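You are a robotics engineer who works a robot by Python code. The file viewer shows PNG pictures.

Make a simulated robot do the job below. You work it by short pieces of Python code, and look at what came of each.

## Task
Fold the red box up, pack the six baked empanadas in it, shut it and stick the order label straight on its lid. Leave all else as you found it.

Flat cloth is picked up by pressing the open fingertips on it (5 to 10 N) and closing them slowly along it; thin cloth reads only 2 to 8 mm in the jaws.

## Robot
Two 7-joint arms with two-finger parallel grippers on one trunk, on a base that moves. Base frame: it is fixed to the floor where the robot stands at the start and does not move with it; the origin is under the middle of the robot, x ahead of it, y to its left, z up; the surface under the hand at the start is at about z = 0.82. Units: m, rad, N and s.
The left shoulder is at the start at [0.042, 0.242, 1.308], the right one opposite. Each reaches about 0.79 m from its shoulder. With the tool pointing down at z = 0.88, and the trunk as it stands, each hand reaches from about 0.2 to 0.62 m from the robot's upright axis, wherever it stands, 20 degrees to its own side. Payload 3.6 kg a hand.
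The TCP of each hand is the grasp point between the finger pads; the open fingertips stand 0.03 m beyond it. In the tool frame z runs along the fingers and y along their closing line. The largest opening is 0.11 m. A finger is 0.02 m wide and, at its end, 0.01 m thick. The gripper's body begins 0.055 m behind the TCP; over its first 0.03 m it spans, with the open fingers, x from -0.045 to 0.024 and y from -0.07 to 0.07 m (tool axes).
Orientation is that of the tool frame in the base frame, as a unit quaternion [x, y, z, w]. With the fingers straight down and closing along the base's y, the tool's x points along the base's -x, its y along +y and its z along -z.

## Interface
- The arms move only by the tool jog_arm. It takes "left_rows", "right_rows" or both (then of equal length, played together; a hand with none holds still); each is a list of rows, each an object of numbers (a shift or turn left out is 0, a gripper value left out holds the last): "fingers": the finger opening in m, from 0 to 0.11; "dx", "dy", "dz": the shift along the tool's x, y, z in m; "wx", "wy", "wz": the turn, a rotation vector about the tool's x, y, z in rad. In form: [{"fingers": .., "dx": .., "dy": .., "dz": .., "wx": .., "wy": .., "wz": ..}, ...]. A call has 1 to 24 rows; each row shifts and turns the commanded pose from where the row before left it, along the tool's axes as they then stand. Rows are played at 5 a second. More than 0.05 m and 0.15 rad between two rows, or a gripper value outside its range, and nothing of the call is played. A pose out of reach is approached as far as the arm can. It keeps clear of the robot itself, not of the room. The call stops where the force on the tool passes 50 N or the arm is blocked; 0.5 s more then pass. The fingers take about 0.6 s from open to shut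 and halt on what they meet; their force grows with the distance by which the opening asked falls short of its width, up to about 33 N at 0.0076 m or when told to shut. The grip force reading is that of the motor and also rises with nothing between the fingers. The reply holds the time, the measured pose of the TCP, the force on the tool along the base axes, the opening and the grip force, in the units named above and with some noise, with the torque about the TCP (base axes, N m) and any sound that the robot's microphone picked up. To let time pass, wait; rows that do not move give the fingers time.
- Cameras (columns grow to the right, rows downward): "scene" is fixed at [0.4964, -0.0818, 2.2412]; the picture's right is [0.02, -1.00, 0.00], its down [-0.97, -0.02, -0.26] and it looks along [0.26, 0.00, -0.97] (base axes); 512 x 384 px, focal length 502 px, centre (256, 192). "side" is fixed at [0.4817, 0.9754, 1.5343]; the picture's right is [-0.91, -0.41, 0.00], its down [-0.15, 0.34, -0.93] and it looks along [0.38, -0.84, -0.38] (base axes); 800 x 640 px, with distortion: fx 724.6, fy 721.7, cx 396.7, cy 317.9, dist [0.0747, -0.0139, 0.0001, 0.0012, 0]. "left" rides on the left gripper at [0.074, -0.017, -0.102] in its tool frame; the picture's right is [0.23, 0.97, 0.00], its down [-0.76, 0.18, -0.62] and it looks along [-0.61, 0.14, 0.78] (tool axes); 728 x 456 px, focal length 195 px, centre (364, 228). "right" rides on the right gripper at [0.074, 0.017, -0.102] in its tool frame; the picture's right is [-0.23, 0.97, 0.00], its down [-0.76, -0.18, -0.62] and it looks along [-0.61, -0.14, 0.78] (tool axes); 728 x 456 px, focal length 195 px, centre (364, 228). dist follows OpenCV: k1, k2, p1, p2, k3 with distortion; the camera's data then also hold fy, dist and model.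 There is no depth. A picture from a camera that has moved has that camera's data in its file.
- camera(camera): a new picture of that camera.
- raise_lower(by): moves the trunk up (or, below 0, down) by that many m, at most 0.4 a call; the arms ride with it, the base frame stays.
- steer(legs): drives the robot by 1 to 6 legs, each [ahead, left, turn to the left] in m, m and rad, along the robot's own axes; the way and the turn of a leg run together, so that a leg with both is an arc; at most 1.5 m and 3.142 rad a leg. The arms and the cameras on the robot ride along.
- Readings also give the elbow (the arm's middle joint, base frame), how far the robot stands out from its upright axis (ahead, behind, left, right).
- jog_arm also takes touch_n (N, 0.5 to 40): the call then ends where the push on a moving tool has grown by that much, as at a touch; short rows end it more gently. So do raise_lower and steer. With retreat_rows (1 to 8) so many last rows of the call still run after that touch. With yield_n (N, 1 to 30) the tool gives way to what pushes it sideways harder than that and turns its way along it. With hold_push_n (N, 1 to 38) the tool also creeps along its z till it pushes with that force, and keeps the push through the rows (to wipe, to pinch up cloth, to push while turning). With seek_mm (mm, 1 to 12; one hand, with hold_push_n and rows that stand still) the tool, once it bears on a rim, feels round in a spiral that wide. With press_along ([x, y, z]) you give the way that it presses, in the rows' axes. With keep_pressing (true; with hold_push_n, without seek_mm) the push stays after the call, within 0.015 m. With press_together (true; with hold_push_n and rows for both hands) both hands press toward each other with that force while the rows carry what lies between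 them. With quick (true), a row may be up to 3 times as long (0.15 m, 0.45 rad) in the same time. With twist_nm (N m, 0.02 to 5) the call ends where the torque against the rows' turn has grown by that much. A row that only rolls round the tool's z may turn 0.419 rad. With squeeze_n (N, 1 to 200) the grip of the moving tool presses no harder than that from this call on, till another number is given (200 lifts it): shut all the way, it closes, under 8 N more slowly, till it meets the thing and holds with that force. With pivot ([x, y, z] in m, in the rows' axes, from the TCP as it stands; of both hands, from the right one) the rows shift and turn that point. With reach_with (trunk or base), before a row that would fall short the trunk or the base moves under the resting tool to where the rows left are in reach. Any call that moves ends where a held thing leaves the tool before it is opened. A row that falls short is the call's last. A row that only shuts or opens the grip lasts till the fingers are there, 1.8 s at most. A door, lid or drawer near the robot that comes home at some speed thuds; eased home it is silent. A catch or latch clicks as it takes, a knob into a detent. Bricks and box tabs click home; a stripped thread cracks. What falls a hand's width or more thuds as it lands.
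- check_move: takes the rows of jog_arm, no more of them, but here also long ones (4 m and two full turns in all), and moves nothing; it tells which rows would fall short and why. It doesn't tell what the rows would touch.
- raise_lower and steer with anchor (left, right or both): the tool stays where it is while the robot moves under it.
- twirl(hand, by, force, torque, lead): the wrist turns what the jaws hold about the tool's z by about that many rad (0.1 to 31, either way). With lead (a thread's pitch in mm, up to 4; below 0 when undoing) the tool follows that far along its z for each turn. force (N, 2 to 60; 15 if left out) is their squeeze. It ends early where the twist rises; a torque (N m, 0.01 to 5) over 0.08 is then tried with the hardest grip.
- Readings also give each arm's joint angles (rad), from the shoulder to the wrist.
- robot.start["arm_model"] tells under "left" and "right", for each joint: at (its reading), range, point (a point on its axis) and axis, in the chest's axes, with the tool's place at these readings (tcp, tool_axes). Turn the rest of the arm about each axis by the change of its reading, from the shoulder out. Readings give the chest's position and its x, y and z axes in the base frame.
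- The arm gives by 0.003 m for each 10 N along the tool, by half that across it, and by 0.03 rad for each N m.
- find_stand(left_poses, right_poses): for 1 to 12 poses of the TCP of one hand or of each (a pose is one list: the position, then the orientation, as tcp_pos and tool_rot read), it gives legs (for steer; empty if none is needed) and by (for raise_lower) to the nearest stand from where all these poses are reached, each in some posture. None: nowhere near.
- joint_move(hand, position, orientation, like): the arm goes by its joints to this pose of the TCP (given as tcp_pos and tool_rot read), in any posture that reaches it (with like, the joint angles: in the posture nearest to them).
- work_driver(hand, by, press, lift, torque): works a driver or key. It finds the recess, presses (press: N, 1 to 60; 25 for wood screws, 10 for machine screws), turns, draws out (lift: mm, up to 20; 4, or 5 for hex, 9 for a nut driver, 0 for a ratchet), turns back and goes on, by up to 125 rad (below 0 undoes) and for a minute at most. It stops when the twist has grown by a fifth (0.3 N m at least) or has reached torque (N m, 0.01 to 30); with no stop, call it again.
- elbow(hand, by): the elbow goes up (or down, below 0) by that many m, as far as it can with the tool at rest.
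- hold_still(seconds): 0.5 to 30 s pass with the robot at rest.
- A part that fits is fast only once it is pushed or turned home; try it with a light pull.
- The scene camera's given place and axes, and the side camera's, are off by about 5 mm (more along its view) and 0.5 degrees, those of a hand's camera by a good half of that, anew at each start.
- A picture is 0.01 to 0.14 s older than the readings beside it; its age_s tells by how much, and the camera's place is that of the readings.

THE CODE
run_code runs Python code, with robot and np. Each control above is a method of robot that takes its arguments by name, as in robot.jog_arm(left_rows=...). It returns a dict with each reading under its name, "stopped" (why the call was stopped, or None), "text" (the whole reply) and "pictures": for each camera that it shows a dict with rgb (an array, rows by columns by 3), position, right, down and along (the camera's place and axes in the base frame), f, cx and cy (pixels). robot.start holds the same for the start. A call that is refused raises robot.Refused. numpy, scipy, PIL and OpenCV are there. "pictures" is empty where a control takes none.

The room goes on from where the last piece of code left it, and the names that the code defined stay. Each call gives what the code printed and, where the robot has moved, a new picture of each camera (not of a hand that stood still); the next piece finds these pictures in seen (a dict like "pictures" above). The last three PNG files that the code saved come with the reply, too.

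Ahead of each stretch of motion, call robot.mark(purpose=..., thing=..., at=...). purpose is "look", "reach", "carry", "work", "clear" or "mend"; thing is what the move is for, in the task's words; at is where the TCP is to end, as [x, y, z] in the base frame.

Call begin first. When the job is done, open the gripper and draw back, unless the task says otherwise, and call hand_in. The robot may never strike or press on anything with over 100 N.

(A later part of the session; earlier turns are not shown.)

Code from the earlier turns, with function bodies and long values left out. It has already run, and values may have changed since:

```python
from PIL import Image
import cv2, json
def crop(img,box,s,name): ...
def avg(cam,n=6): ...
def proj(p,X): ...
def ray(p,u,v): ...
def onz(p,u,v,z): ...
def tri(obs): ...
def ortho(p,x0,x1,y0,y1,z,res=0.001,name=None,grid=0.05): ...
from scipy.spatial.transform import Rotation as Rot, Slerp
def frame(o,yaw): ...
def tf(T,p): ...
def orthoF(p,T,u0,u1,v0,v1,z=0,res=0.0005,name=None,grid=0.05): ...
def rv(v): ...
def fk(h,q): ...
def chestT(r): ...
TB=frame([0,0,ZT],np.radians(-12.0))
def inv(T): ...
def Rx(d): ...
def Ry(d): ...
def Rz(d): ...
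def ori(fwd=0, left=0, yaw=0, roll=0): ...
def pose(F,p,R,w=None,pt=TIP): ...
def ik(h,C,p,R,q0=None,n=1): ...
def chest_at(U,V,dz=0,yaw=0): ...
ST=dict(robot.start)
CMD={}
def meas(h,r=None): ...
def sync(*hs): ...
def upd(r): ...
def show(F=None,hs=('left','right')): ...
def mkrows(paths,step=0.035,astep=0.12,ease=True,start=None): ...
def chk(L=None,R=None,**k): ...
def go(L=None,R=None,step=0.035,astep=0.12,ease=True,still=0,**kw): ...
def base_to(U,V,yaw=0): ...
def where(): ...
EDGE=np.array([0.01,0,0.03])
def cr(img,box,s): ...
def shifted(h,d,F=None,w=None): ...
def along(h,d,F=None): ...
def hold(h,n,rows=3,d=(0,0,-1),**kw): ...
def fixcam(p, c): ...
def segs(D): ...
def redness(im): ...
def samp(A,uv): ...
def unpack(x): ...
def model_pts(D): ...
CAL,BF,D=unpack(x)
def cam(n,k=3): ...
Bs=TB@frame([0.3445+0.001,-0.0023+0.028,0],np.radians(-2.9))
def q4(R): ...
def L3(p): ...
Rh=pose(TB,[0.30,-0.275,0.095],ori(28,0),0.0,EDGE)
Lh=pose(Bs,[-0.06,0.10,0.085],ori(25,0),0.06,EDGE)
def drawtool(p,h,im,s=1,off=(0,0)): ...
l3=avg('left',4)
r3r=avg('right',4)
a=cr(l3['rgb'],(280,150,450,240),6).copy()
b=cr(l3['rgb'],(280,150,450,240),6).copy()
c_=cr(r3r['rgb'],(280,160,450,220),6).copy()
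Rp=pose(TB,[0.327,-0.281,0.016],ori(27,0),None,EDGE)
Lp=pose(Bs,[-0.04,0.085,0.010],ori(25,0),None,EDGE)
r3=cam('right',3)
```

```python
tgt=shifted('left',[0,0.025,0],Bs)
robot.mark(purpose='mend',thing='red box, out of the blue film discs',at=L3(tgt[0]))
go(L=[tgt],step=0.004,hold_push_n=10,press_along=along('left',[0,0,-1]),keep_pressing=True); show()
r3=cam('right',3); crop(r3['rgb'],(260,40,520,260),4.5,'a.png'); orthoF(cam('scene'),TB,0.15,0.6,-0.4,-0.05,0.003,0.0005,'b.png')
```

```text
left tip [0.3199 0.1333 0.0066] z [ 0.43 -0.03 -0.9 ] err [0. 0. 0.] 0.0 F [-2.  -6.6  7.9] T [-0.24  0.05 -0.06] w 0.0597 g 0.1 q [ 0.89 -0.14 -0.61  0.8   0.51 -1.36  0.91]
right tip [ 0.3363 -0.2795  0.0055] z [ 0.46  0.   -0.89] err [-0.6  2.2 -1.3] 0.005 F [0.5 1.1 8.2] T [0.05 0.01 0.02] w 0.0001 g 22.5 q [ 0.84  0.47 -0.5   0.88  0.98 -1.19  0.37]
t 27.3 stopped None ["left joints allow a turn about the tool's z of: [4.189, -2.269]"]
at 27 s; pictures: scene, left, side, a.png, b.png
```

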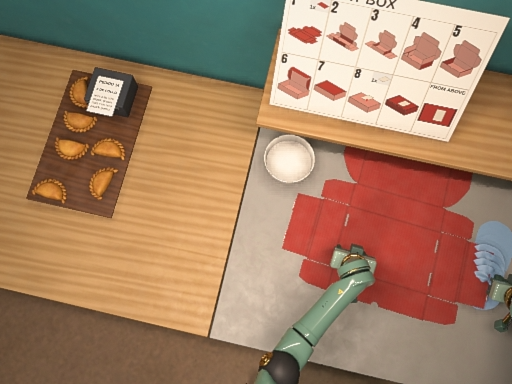

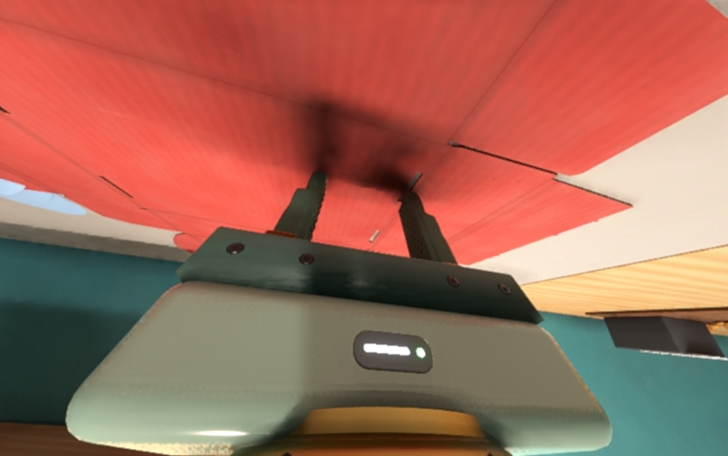

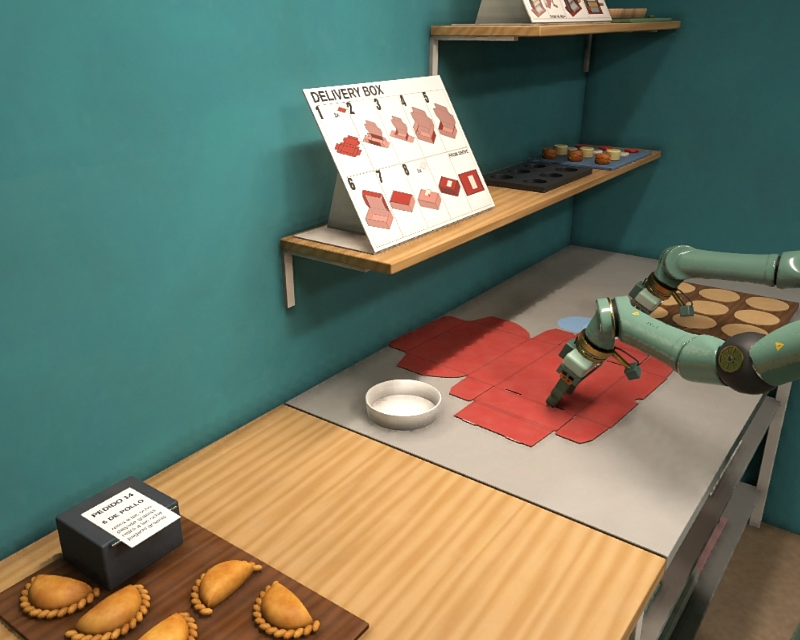

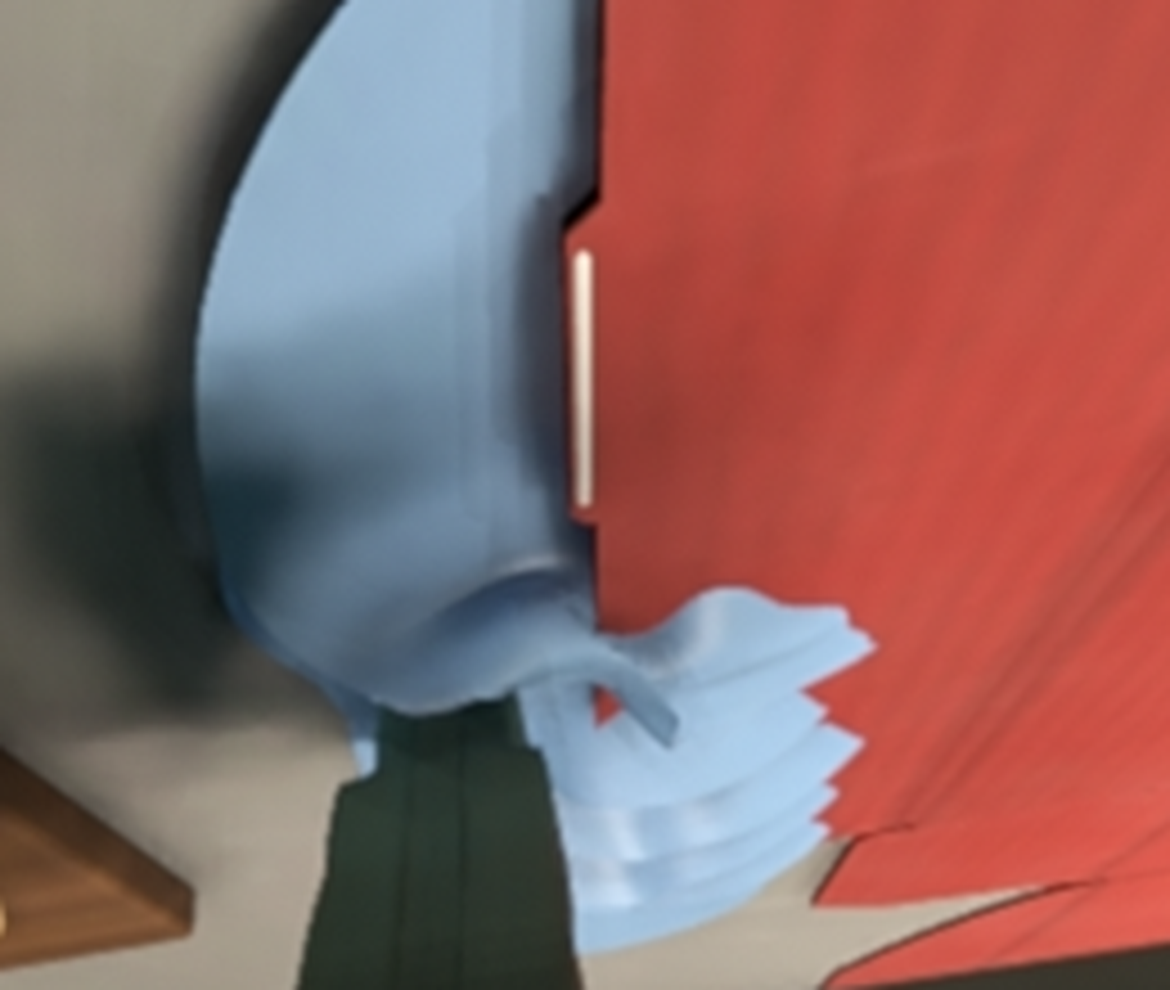

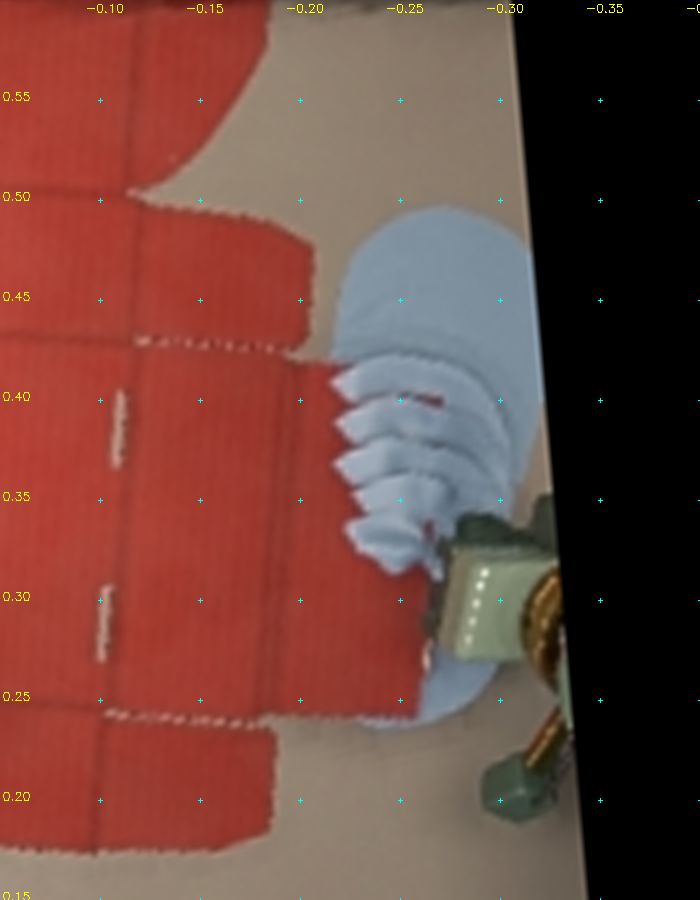

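```python
hold('right',18,3,keep_pressing=True); hold('left',26,4,keep_pressing=True); show()
tgt=shifted('left',[0,0.02,0],Bs)
go(L=[tgt],step=0.003,hold_push_n=26,press_along=along('left',[0,0,-1]),keep_pressing=True,still=2); show()
r3=cam('right',3); crop(r3['rgb'],(260,40,520,260),4.5,'a.png'); orthoF(cam('scene'),TB,0.15,0.6,-0.4,-0.05,0.003,0.0005,'b.png')
```

```text
left tip [0.3199 0.1339 0.0066] z [ 0.44 -0.03 -0.9 ] err [0. 0. 0.] 0.0 F [-3.3 -1.7 27. ] T [-0.23  0.    0.  ] w 0.0597 g 0.0 q [ 0.89 -0.14 -0.61  0.78  0.5  -1.34  0.9 ]
right tip [ 0.3362 -0.2793  0.0053] z [ 0.47  0.   -0.88] err [-0.4  0.1 -0.1] 0.005 F [ 0.3 -0.  17.4] T [ 0.05 -0.12  0.07] w 0.0001 g 23.5 q [ 0.84  0.47 -0.5   0.86  0.97 -1.17  0.35]
t 29.1 stopped None ["left joints allow a turn about the tool's z of: [4.189, -2.269]"]
left tip [0.3191 0.1485 0.0068] z [ 0.43 -0.04 -0.9 ] err [0. 0. 0.] 0.0 F [ -4.9 -12.7  24.2] T [-0.17  0.02 -0.22] w 0.0589 g 0.0 q [ 0.87 -0.11 -0.6   0.84  0.52 -1.36  0.87]
right tip [ 0.3371 -0.2806  0.0056] z [ 0.47  0.01 -0.88] err [ 0.5 -1.3  0.2] 0.005 F [ 0.6  3.2 17.3] T [ 0.06 -0.11  0.03] w 0.0001 g 22.9 q [ 0.84  0.47 -0.5   0.86  0.98 -1.17  0.35]
t 31.3 stopped None ["left joints allow a turn about the tool's z of: [4.189, -2.443]"]
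at 31 s; pictures: scene, left, side, a.png, b.png
```

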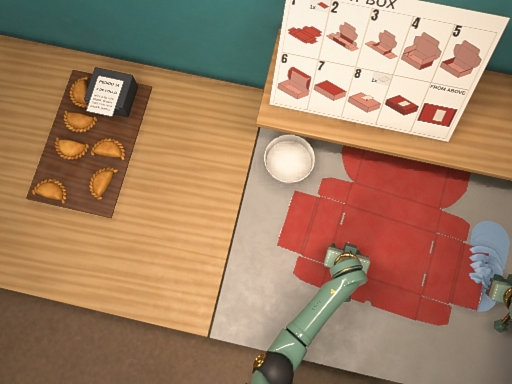

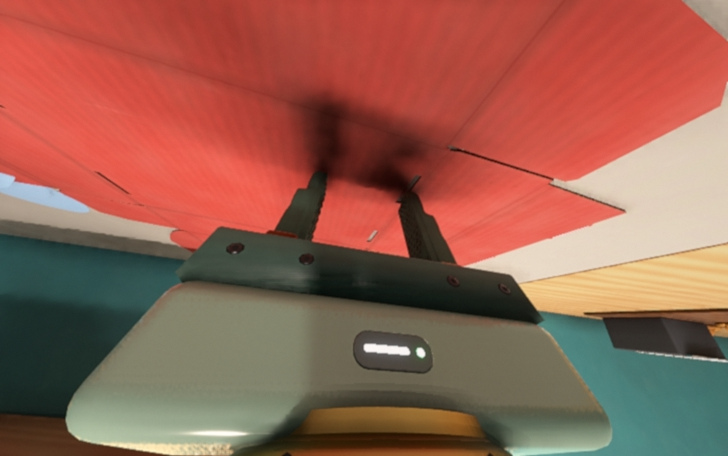

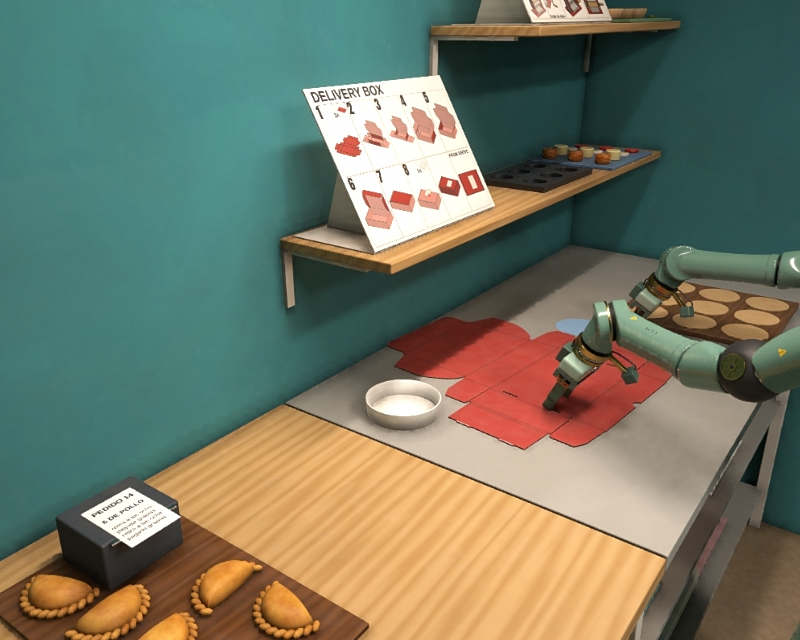

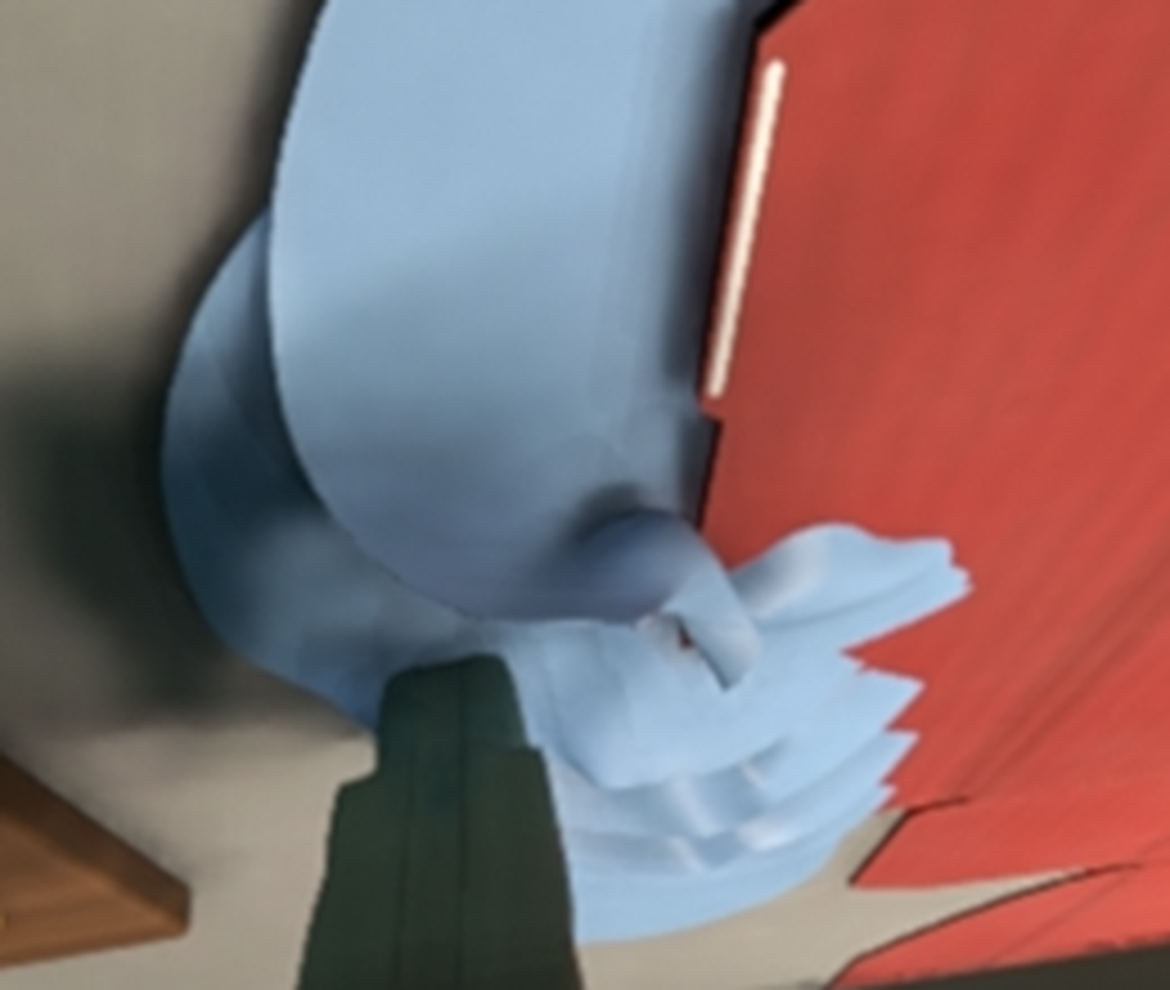

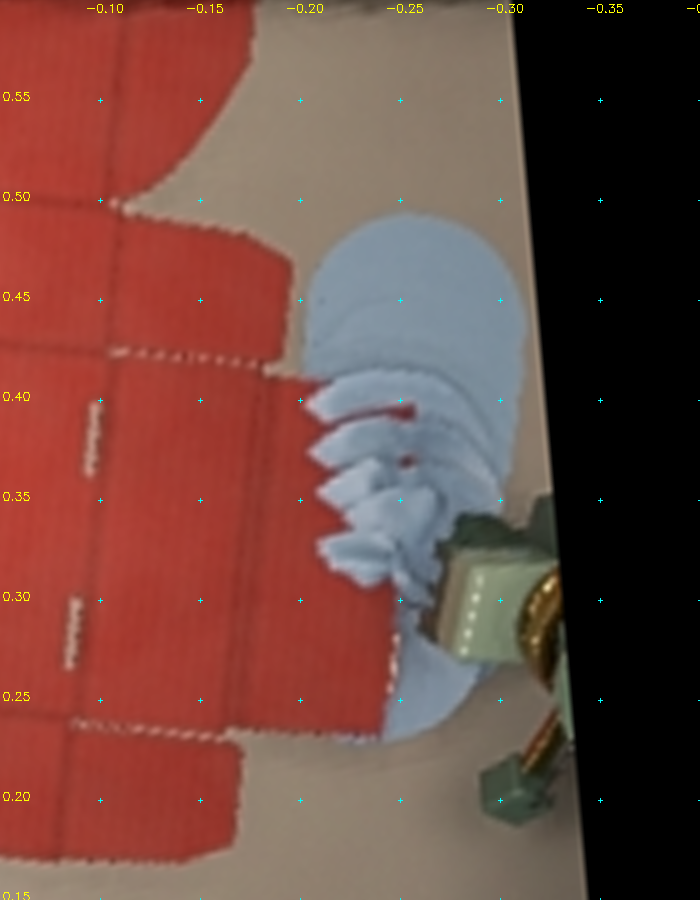

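```python
tgt=shifted('left',[0.004,0.025,0],Bs)
go(L=[tgt],step=0.003,hold_push_n=28,press_along=along('left',[0,0,-1]),keep_pressing=True,still=2); show()
r3=cam('right',3); crop(r3['rgb'],(260,20,560,260),4,'a.png'); orthoF(cam('scene'),TB,0.15,0.6,-0.4,-0.05,0.003,0.0005,'b.png')
```

```text
left tip [0.3222 0.174  0.0077] z [ 0.43 -0.04 -0.9 ] err [0. 0. 0.] 0.0 F [-10.9 -13.4  27.2] T [-0.16  0.18 -0.16] w 0.0588 g 0.0 q [ 0.85 -0.06 -0.57  0.87  0.56 -1.37  0.83]
right tip [ 0.337  -0.2802  0.0056] z [ 0.47  0.01 -0.88] err [ 0.3 -1.   0.2] 0.007 F [ 1.3  2.7 16.9] T [ 0.09 -0.13  0.04] w 0.0001 g 23.3 q [ 0.84  0.47 -0.5   0.86  0.98 -1.17  0.35]
t 33.9 stopped None ["left joints allow a turn about the tool's z of: [4.189, -2.443]"]
at 34 s; pictures: scene, left, side, a.png, b.png
```

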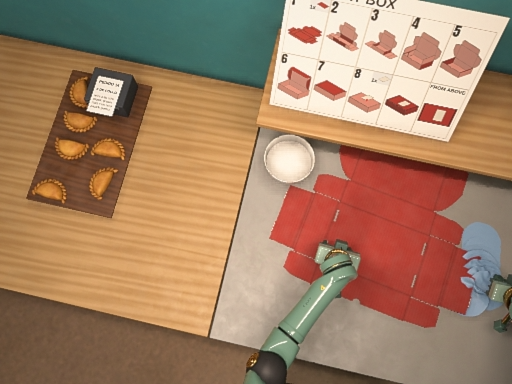

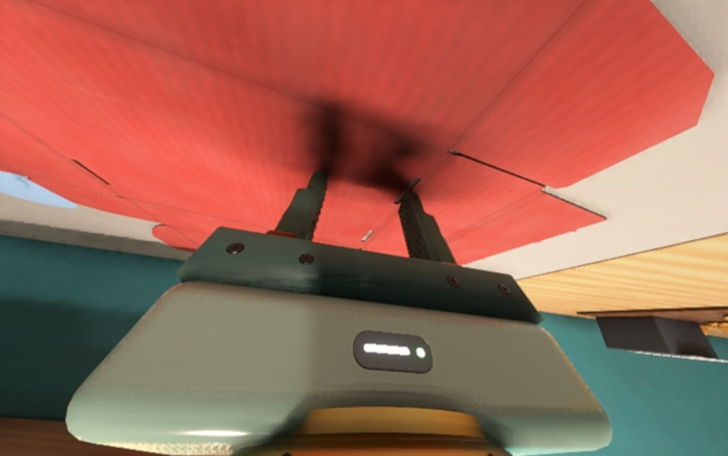

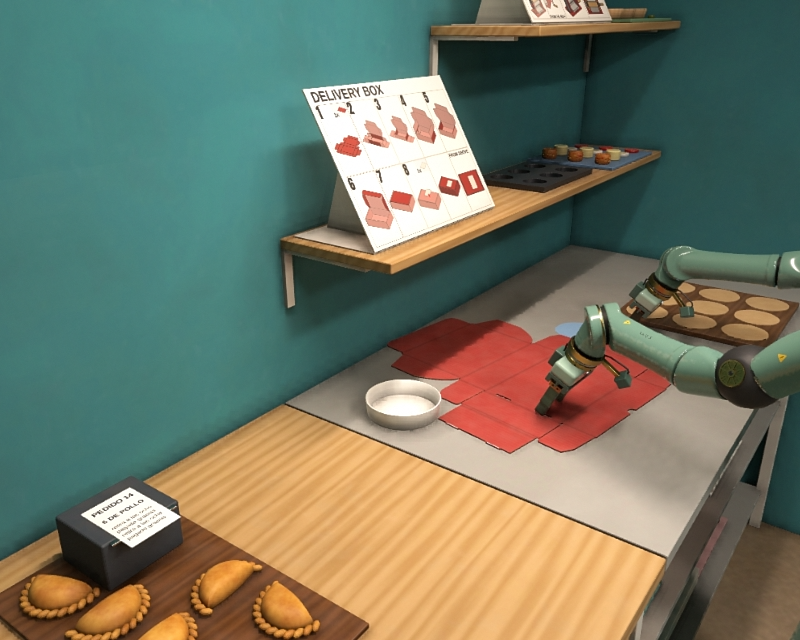

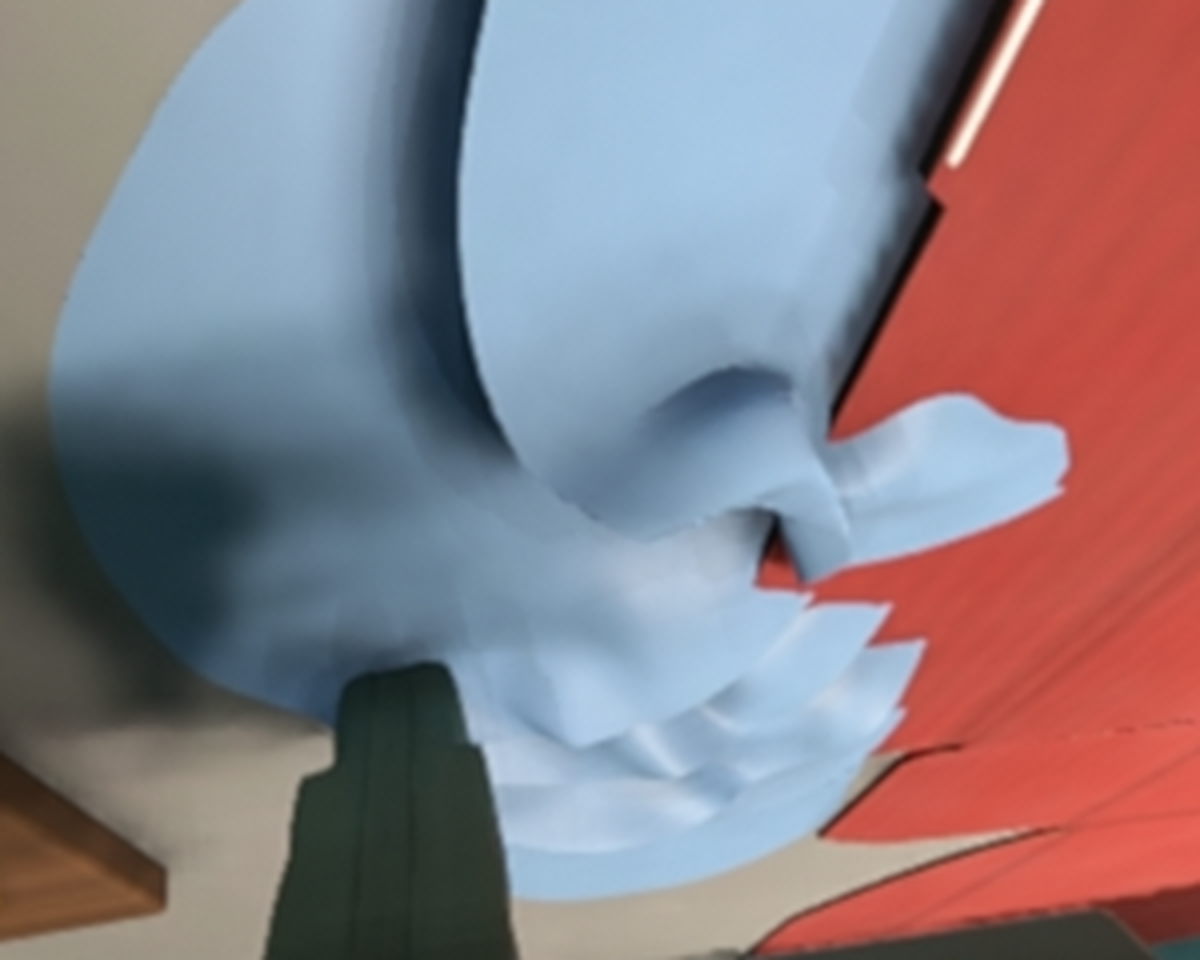

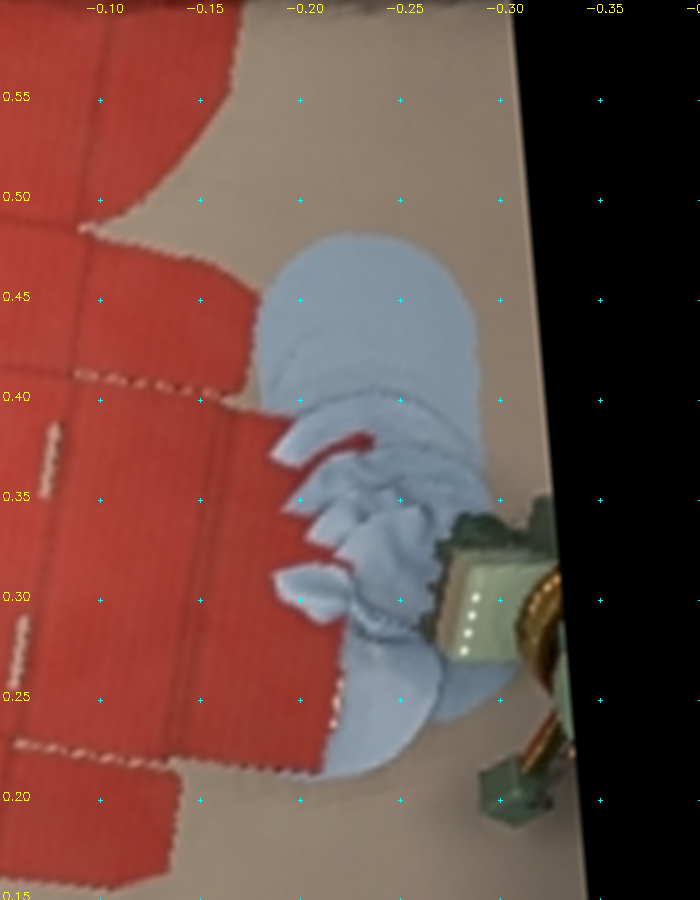

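```python
tgt=shifted('right',[0.008,-0.025,0])
robot.mark(purpose='mend',thing='blue film discs',at=L3(tgt[0]))
chk(R=[tgt])
go(R=[tgt],step=0.003,hold_push_n=18,press_along=along('right',[0,0,-1]),keep_pressing=True,still=2); show()
r3=cam('right',3); crop(r3['rgb'],(260,20,560,260),4,'a.png'); orthoF(cam('scene'),TB,0.15,0.6,-0.4,-0.05,0.003,0.0005,'b.png')
```

```text
check: every row is in reach
left tip [0.323  0.1746 0.0065] z [ 0.43 -0.04 -0.9 ] err [ 0.8  0.6 -1.2] 0.002 F [-10.2 -12.6  26.8] T [-0.14  0.12 -0.2 ] w 0.0588 g 0.1 q [ 0.86 -0.06 -0.57  0.87  0.56 -1.37  0.83]
right tip [ 0.3436 -0.3034  0.0054] z [ 0.47  0.01 -0.88] err [0. 0. 0.] 0.0 F [-1.7  4.8 17.4] T [ 0.15 -0.05  0.05] w 0.0001 g 23.6 q [ 0.91  0.46 -0.49  0.71  1.01 -1.11  0.22]
t 36.5 stopped None ["right joints allow a turn about the tool's z of: [2.967, -3.316]"]
at 37 s; pictures: scene, right, side, a.png, b.png
```

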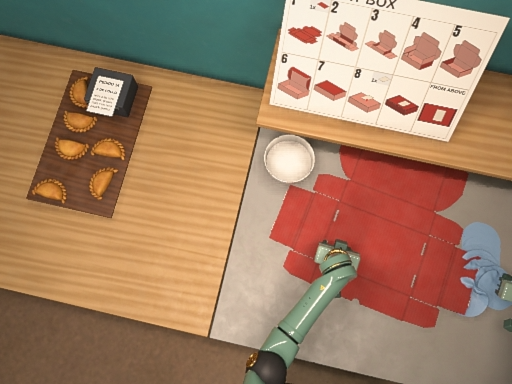

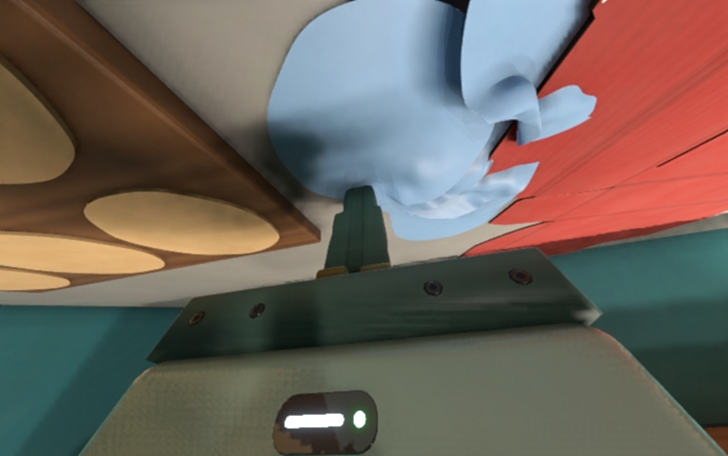

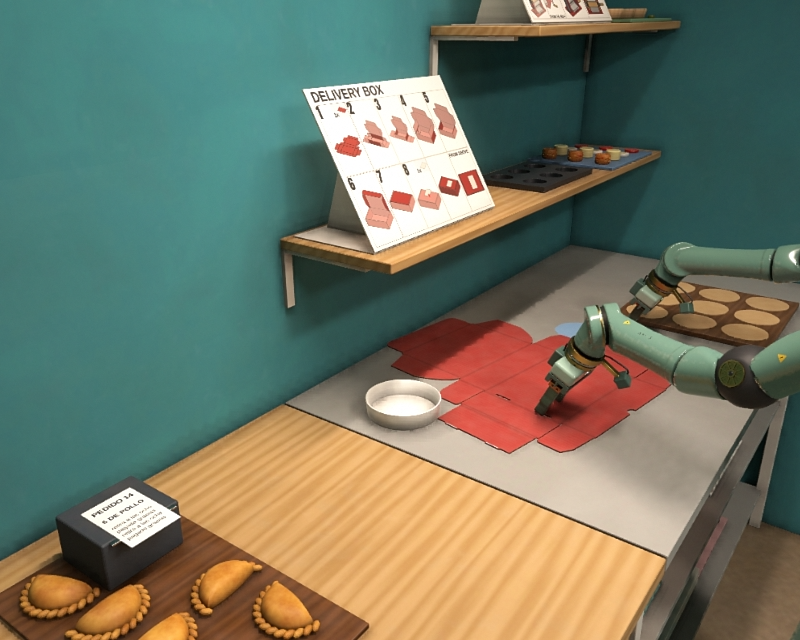

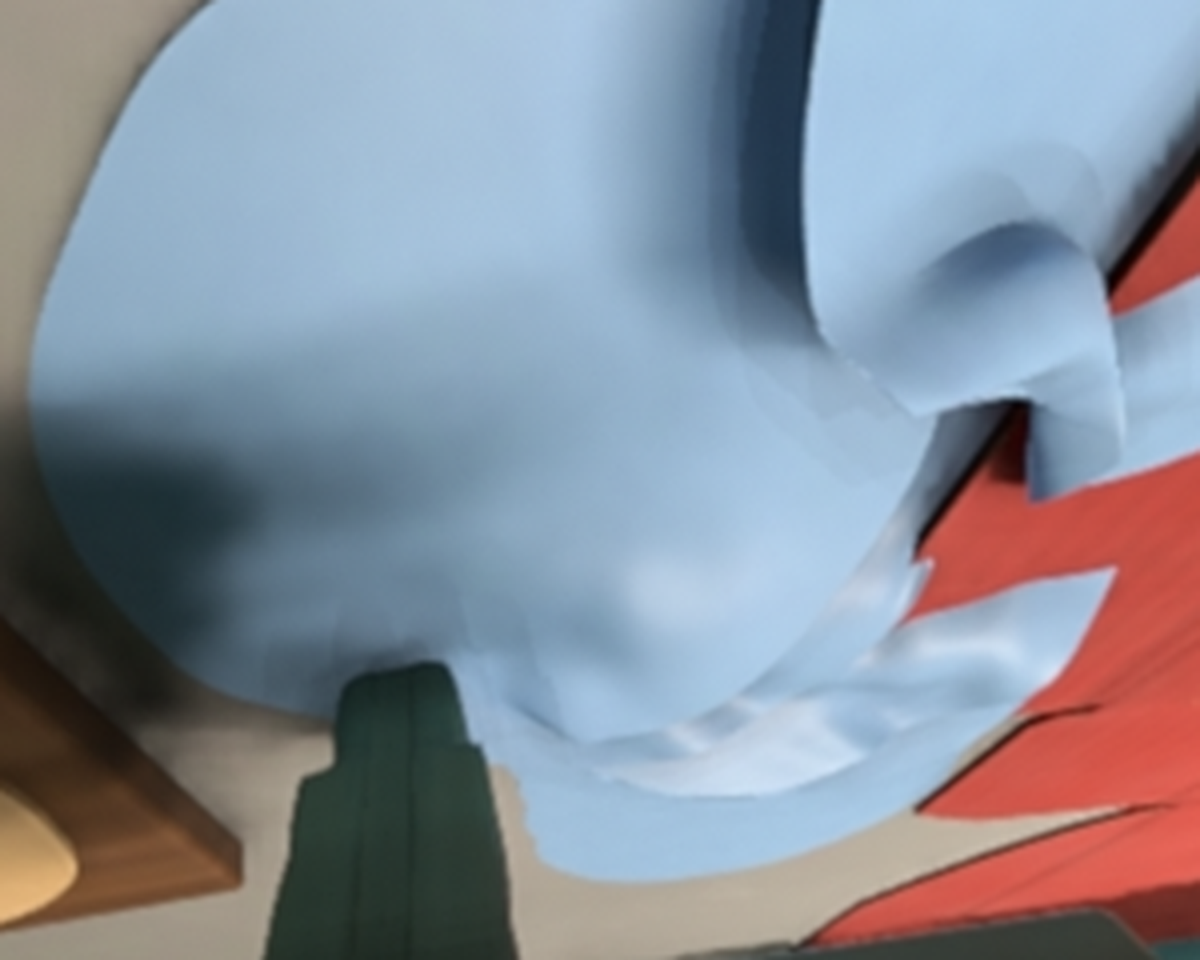

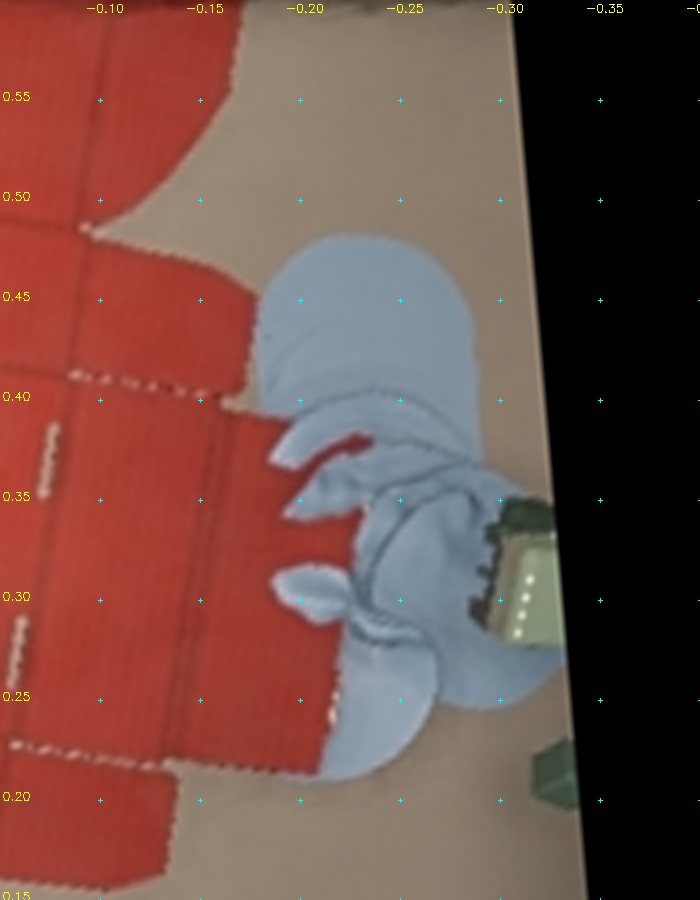

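```python
for lean in (30,38,45):
    chk(R=[pose(TB,[0.32,-0.28,0.02],ori(lean,0),None,EDGE),pose(TB,[0.362,-0.258,0.002],ori(lean,0),None,EDGE),pose(TB,[0.375,-0.305,0.002],ori(lean,0),None,EDGE),pose(TB,[0.40,-0.245,0.002],ori(lean,0),None,EDGE),pose(TB,[0.415,-0.28,0.002],ori(lean,0),None,EDGE)])
s=cam('scene',6); orthoF(s,TB,0.18,0.52,-0.34,-0.14,0.003,0.0003,'a.png',0.025)
im=cv2.cvtColor(np.array(Image.open('a.png')),cv2.COLOR_RGB2GRAY); Image.fromarray(cv2.createCLAHE(6,(4,4)).apply(im)).save('b.png')
orthoF(s,TB,0.1,0.75,-0.35,0.5,0.003,0.0008,'c.png')
```

```text
check: right hand would fall short: row 3, 4, 5 (row 3: the arm is stretched; short by 0.029 m and 0.0 rad; the last pose is in reach with the trunk moved by -0.15 m; with reach_with the robot looks for a place from which the rows are in reach)
check: right hand would fall short: row 4, 5 (row 4: the arm is stretched; short by 0.022 m and 0.0 rad; the last pose is in reach with the trunk moved by -0.15 m; with reach_with the robot looks for a place from which the rows are in reach)
check: right hand would fall short: row 5 (row 5: the arm is stretched; short by 0.029 m and 0.0 rad; the last pose is in reach with the trunk moved by -0.1 m; with reach_with the robot looks for a place from which the rows are in reach)
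at 37 s; pictures: scene, side, a.png, b.png, c.png
```

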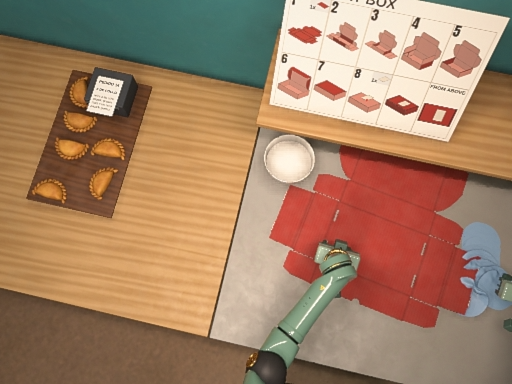

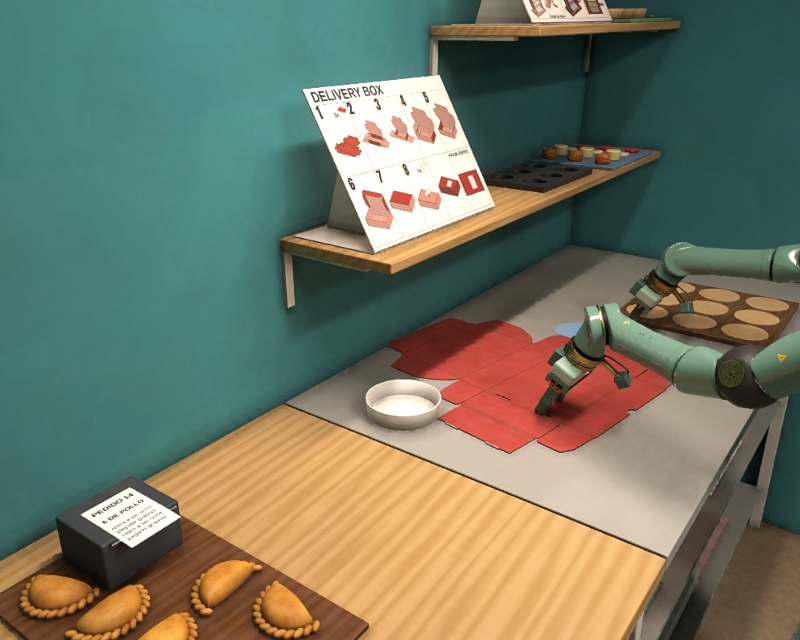

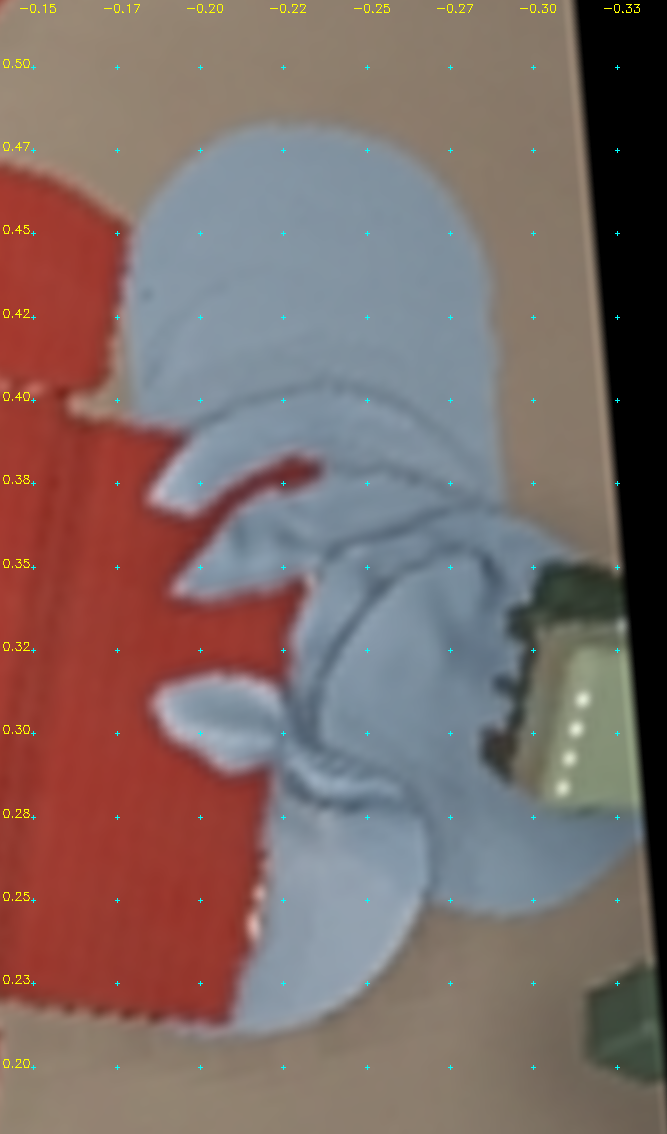

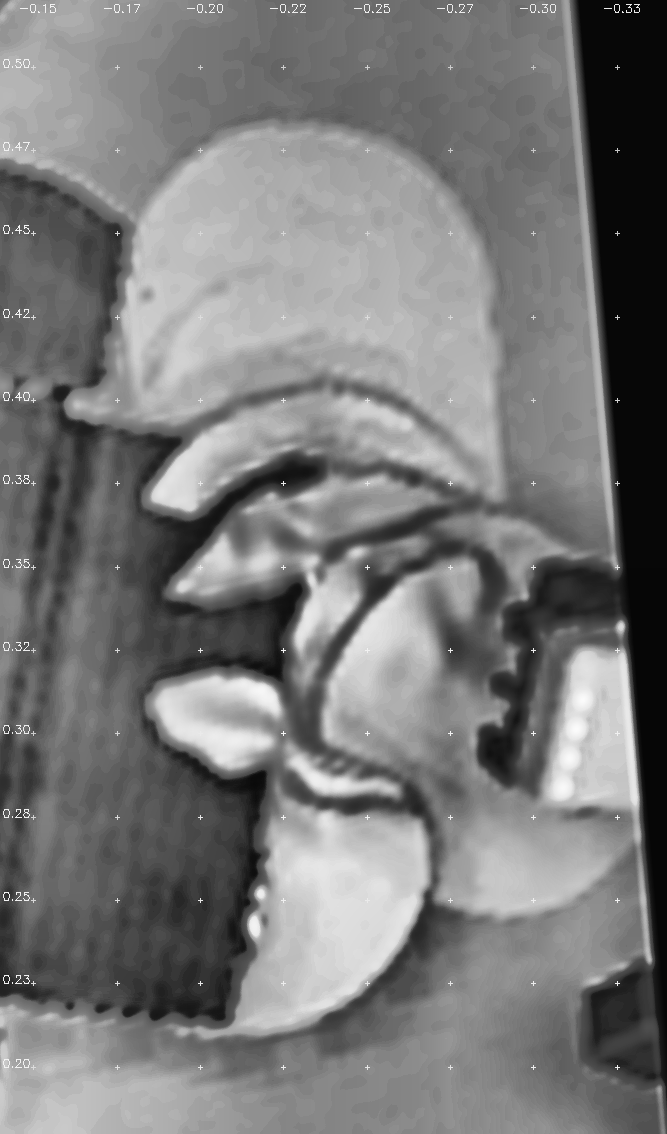

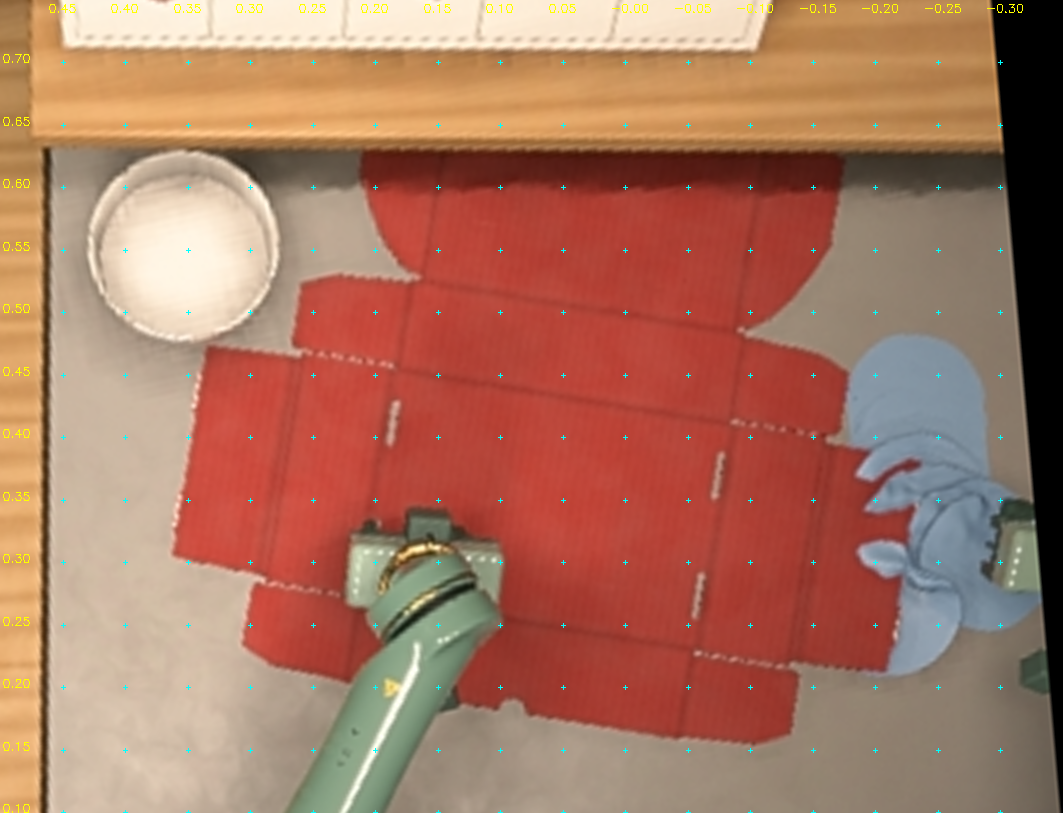

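```python
go(L=[shifted('left',[-0.0015,-0.002,0.003])],ease=False); hold('left',16,2,keep_pressing=True)
go(R=[shifted('right',[-0.018,-0.003,0])],step=0.004,hold_push_n=16,press_along=along('right',[0,0,-1])); 
p=[shifted('right',[0,0,0.018]),pose(TB,[0.352,-0.262,0.022],ori(40,0),None,EDGE)]
robot.mark(purpose='mend',thing='blue film discs',at=L3(p[-1][0]))
go(R=p,step=0.025); show()
r3=cam('right',3); crop(r3['rgb'],(260,20,560,260),4,'a.png'); orthoF(r3,TB,0.22,0.5,-0.34,-0.14,0.004,0.0003,'b.png',0.025)
```

```text
left tip [0.3239 0.1764 0.006 ] z [ 0.43 -0.03 -0.9 ] err [0.3 0.2 0.1] 0.009 F [-6.1 -5.9 17. ] T [-0.14  0.07 -0.16] w 0.0594 g 0.1 q [ 0.85 -0.06 -0.56  0.9   0.56 -1.4   0.84]
right tip [ 0.3581 -0.2667  0.0158] z [ 0.63 -0.01 -0.78] err [ -1.1  -4.5 -12.2] 0.024 F [-0.2  0.6  0.1] T [0.02 0.02 0.03] w 0.0001 g 23.6 q [ 0.77  0.47 -0.49  0.98  0.82 -0.97  0.39]
t 41.1 stopped None ["right joints allow a turn about the tool's z of: [4.538, -3.84]"]
at 41 s; pictures: scene, right, side, a.png, b.png
```

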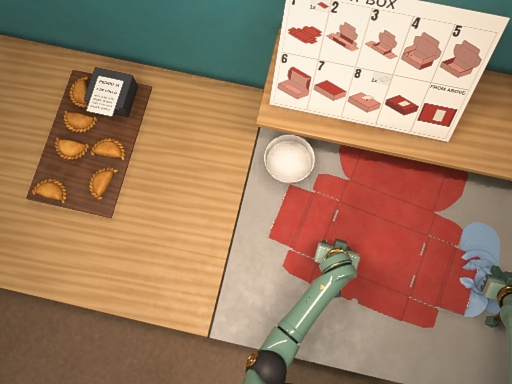

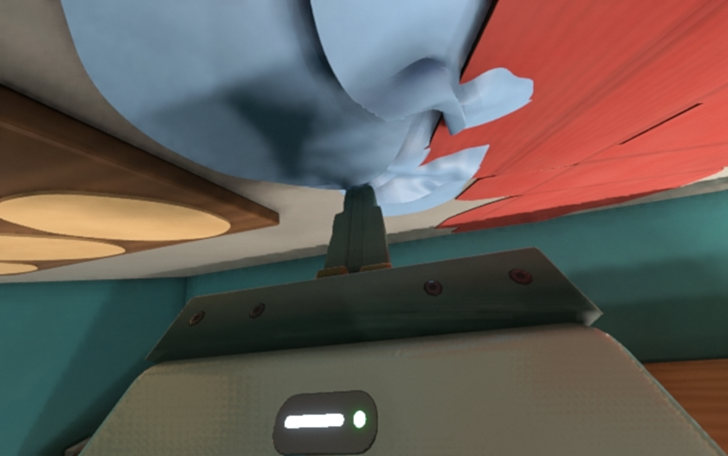

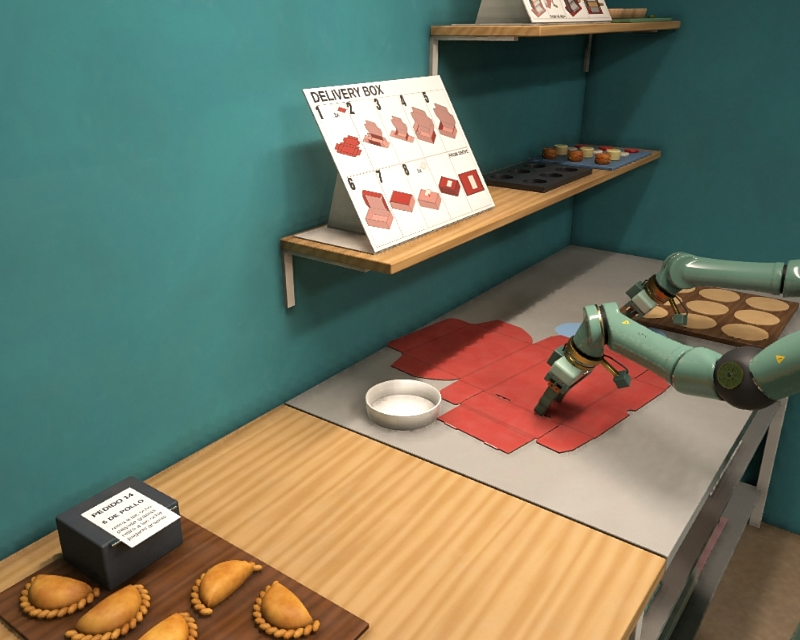

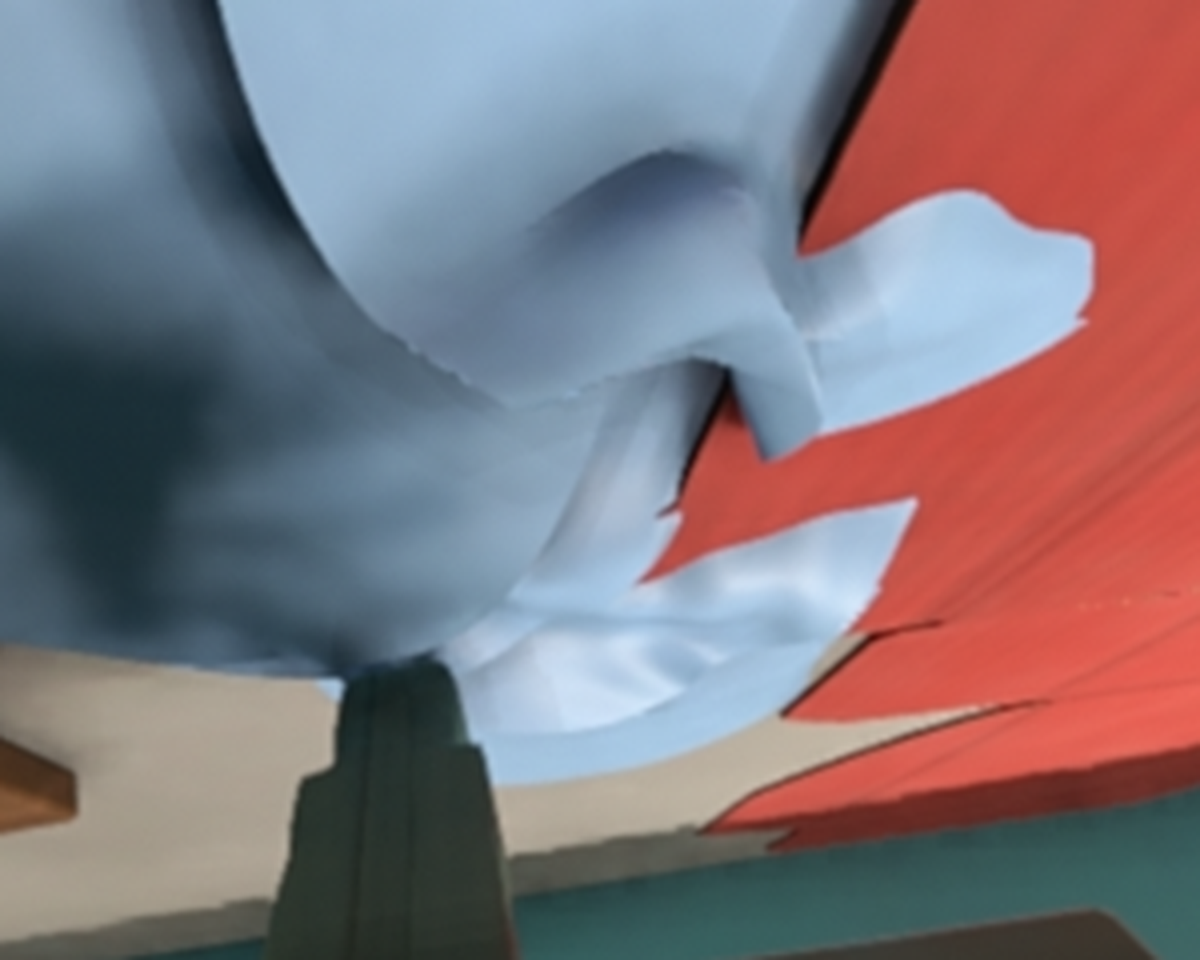

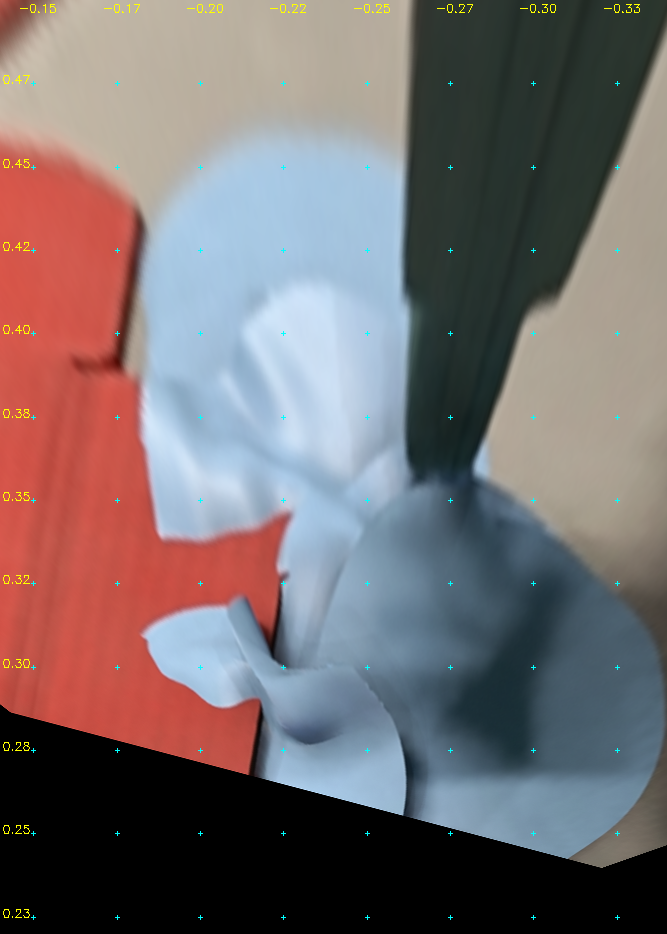

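```python
sync('right')
s=cam('scene',6); im=orthoF(s,TB,0.18,0.52,-0.34,-0.14,0.003,0.0003,None,0.025)
g=cv2.createCLAHE(6,(4,4)).apply(cv2.cvtColor(im,cv2.COLOR_RGB2GRAY)); Image.fromarray(np.hstack([im,np.stack([g]*3,-1)])).save('a.png')
```

```text
at 41 s; pictures: a.png
```

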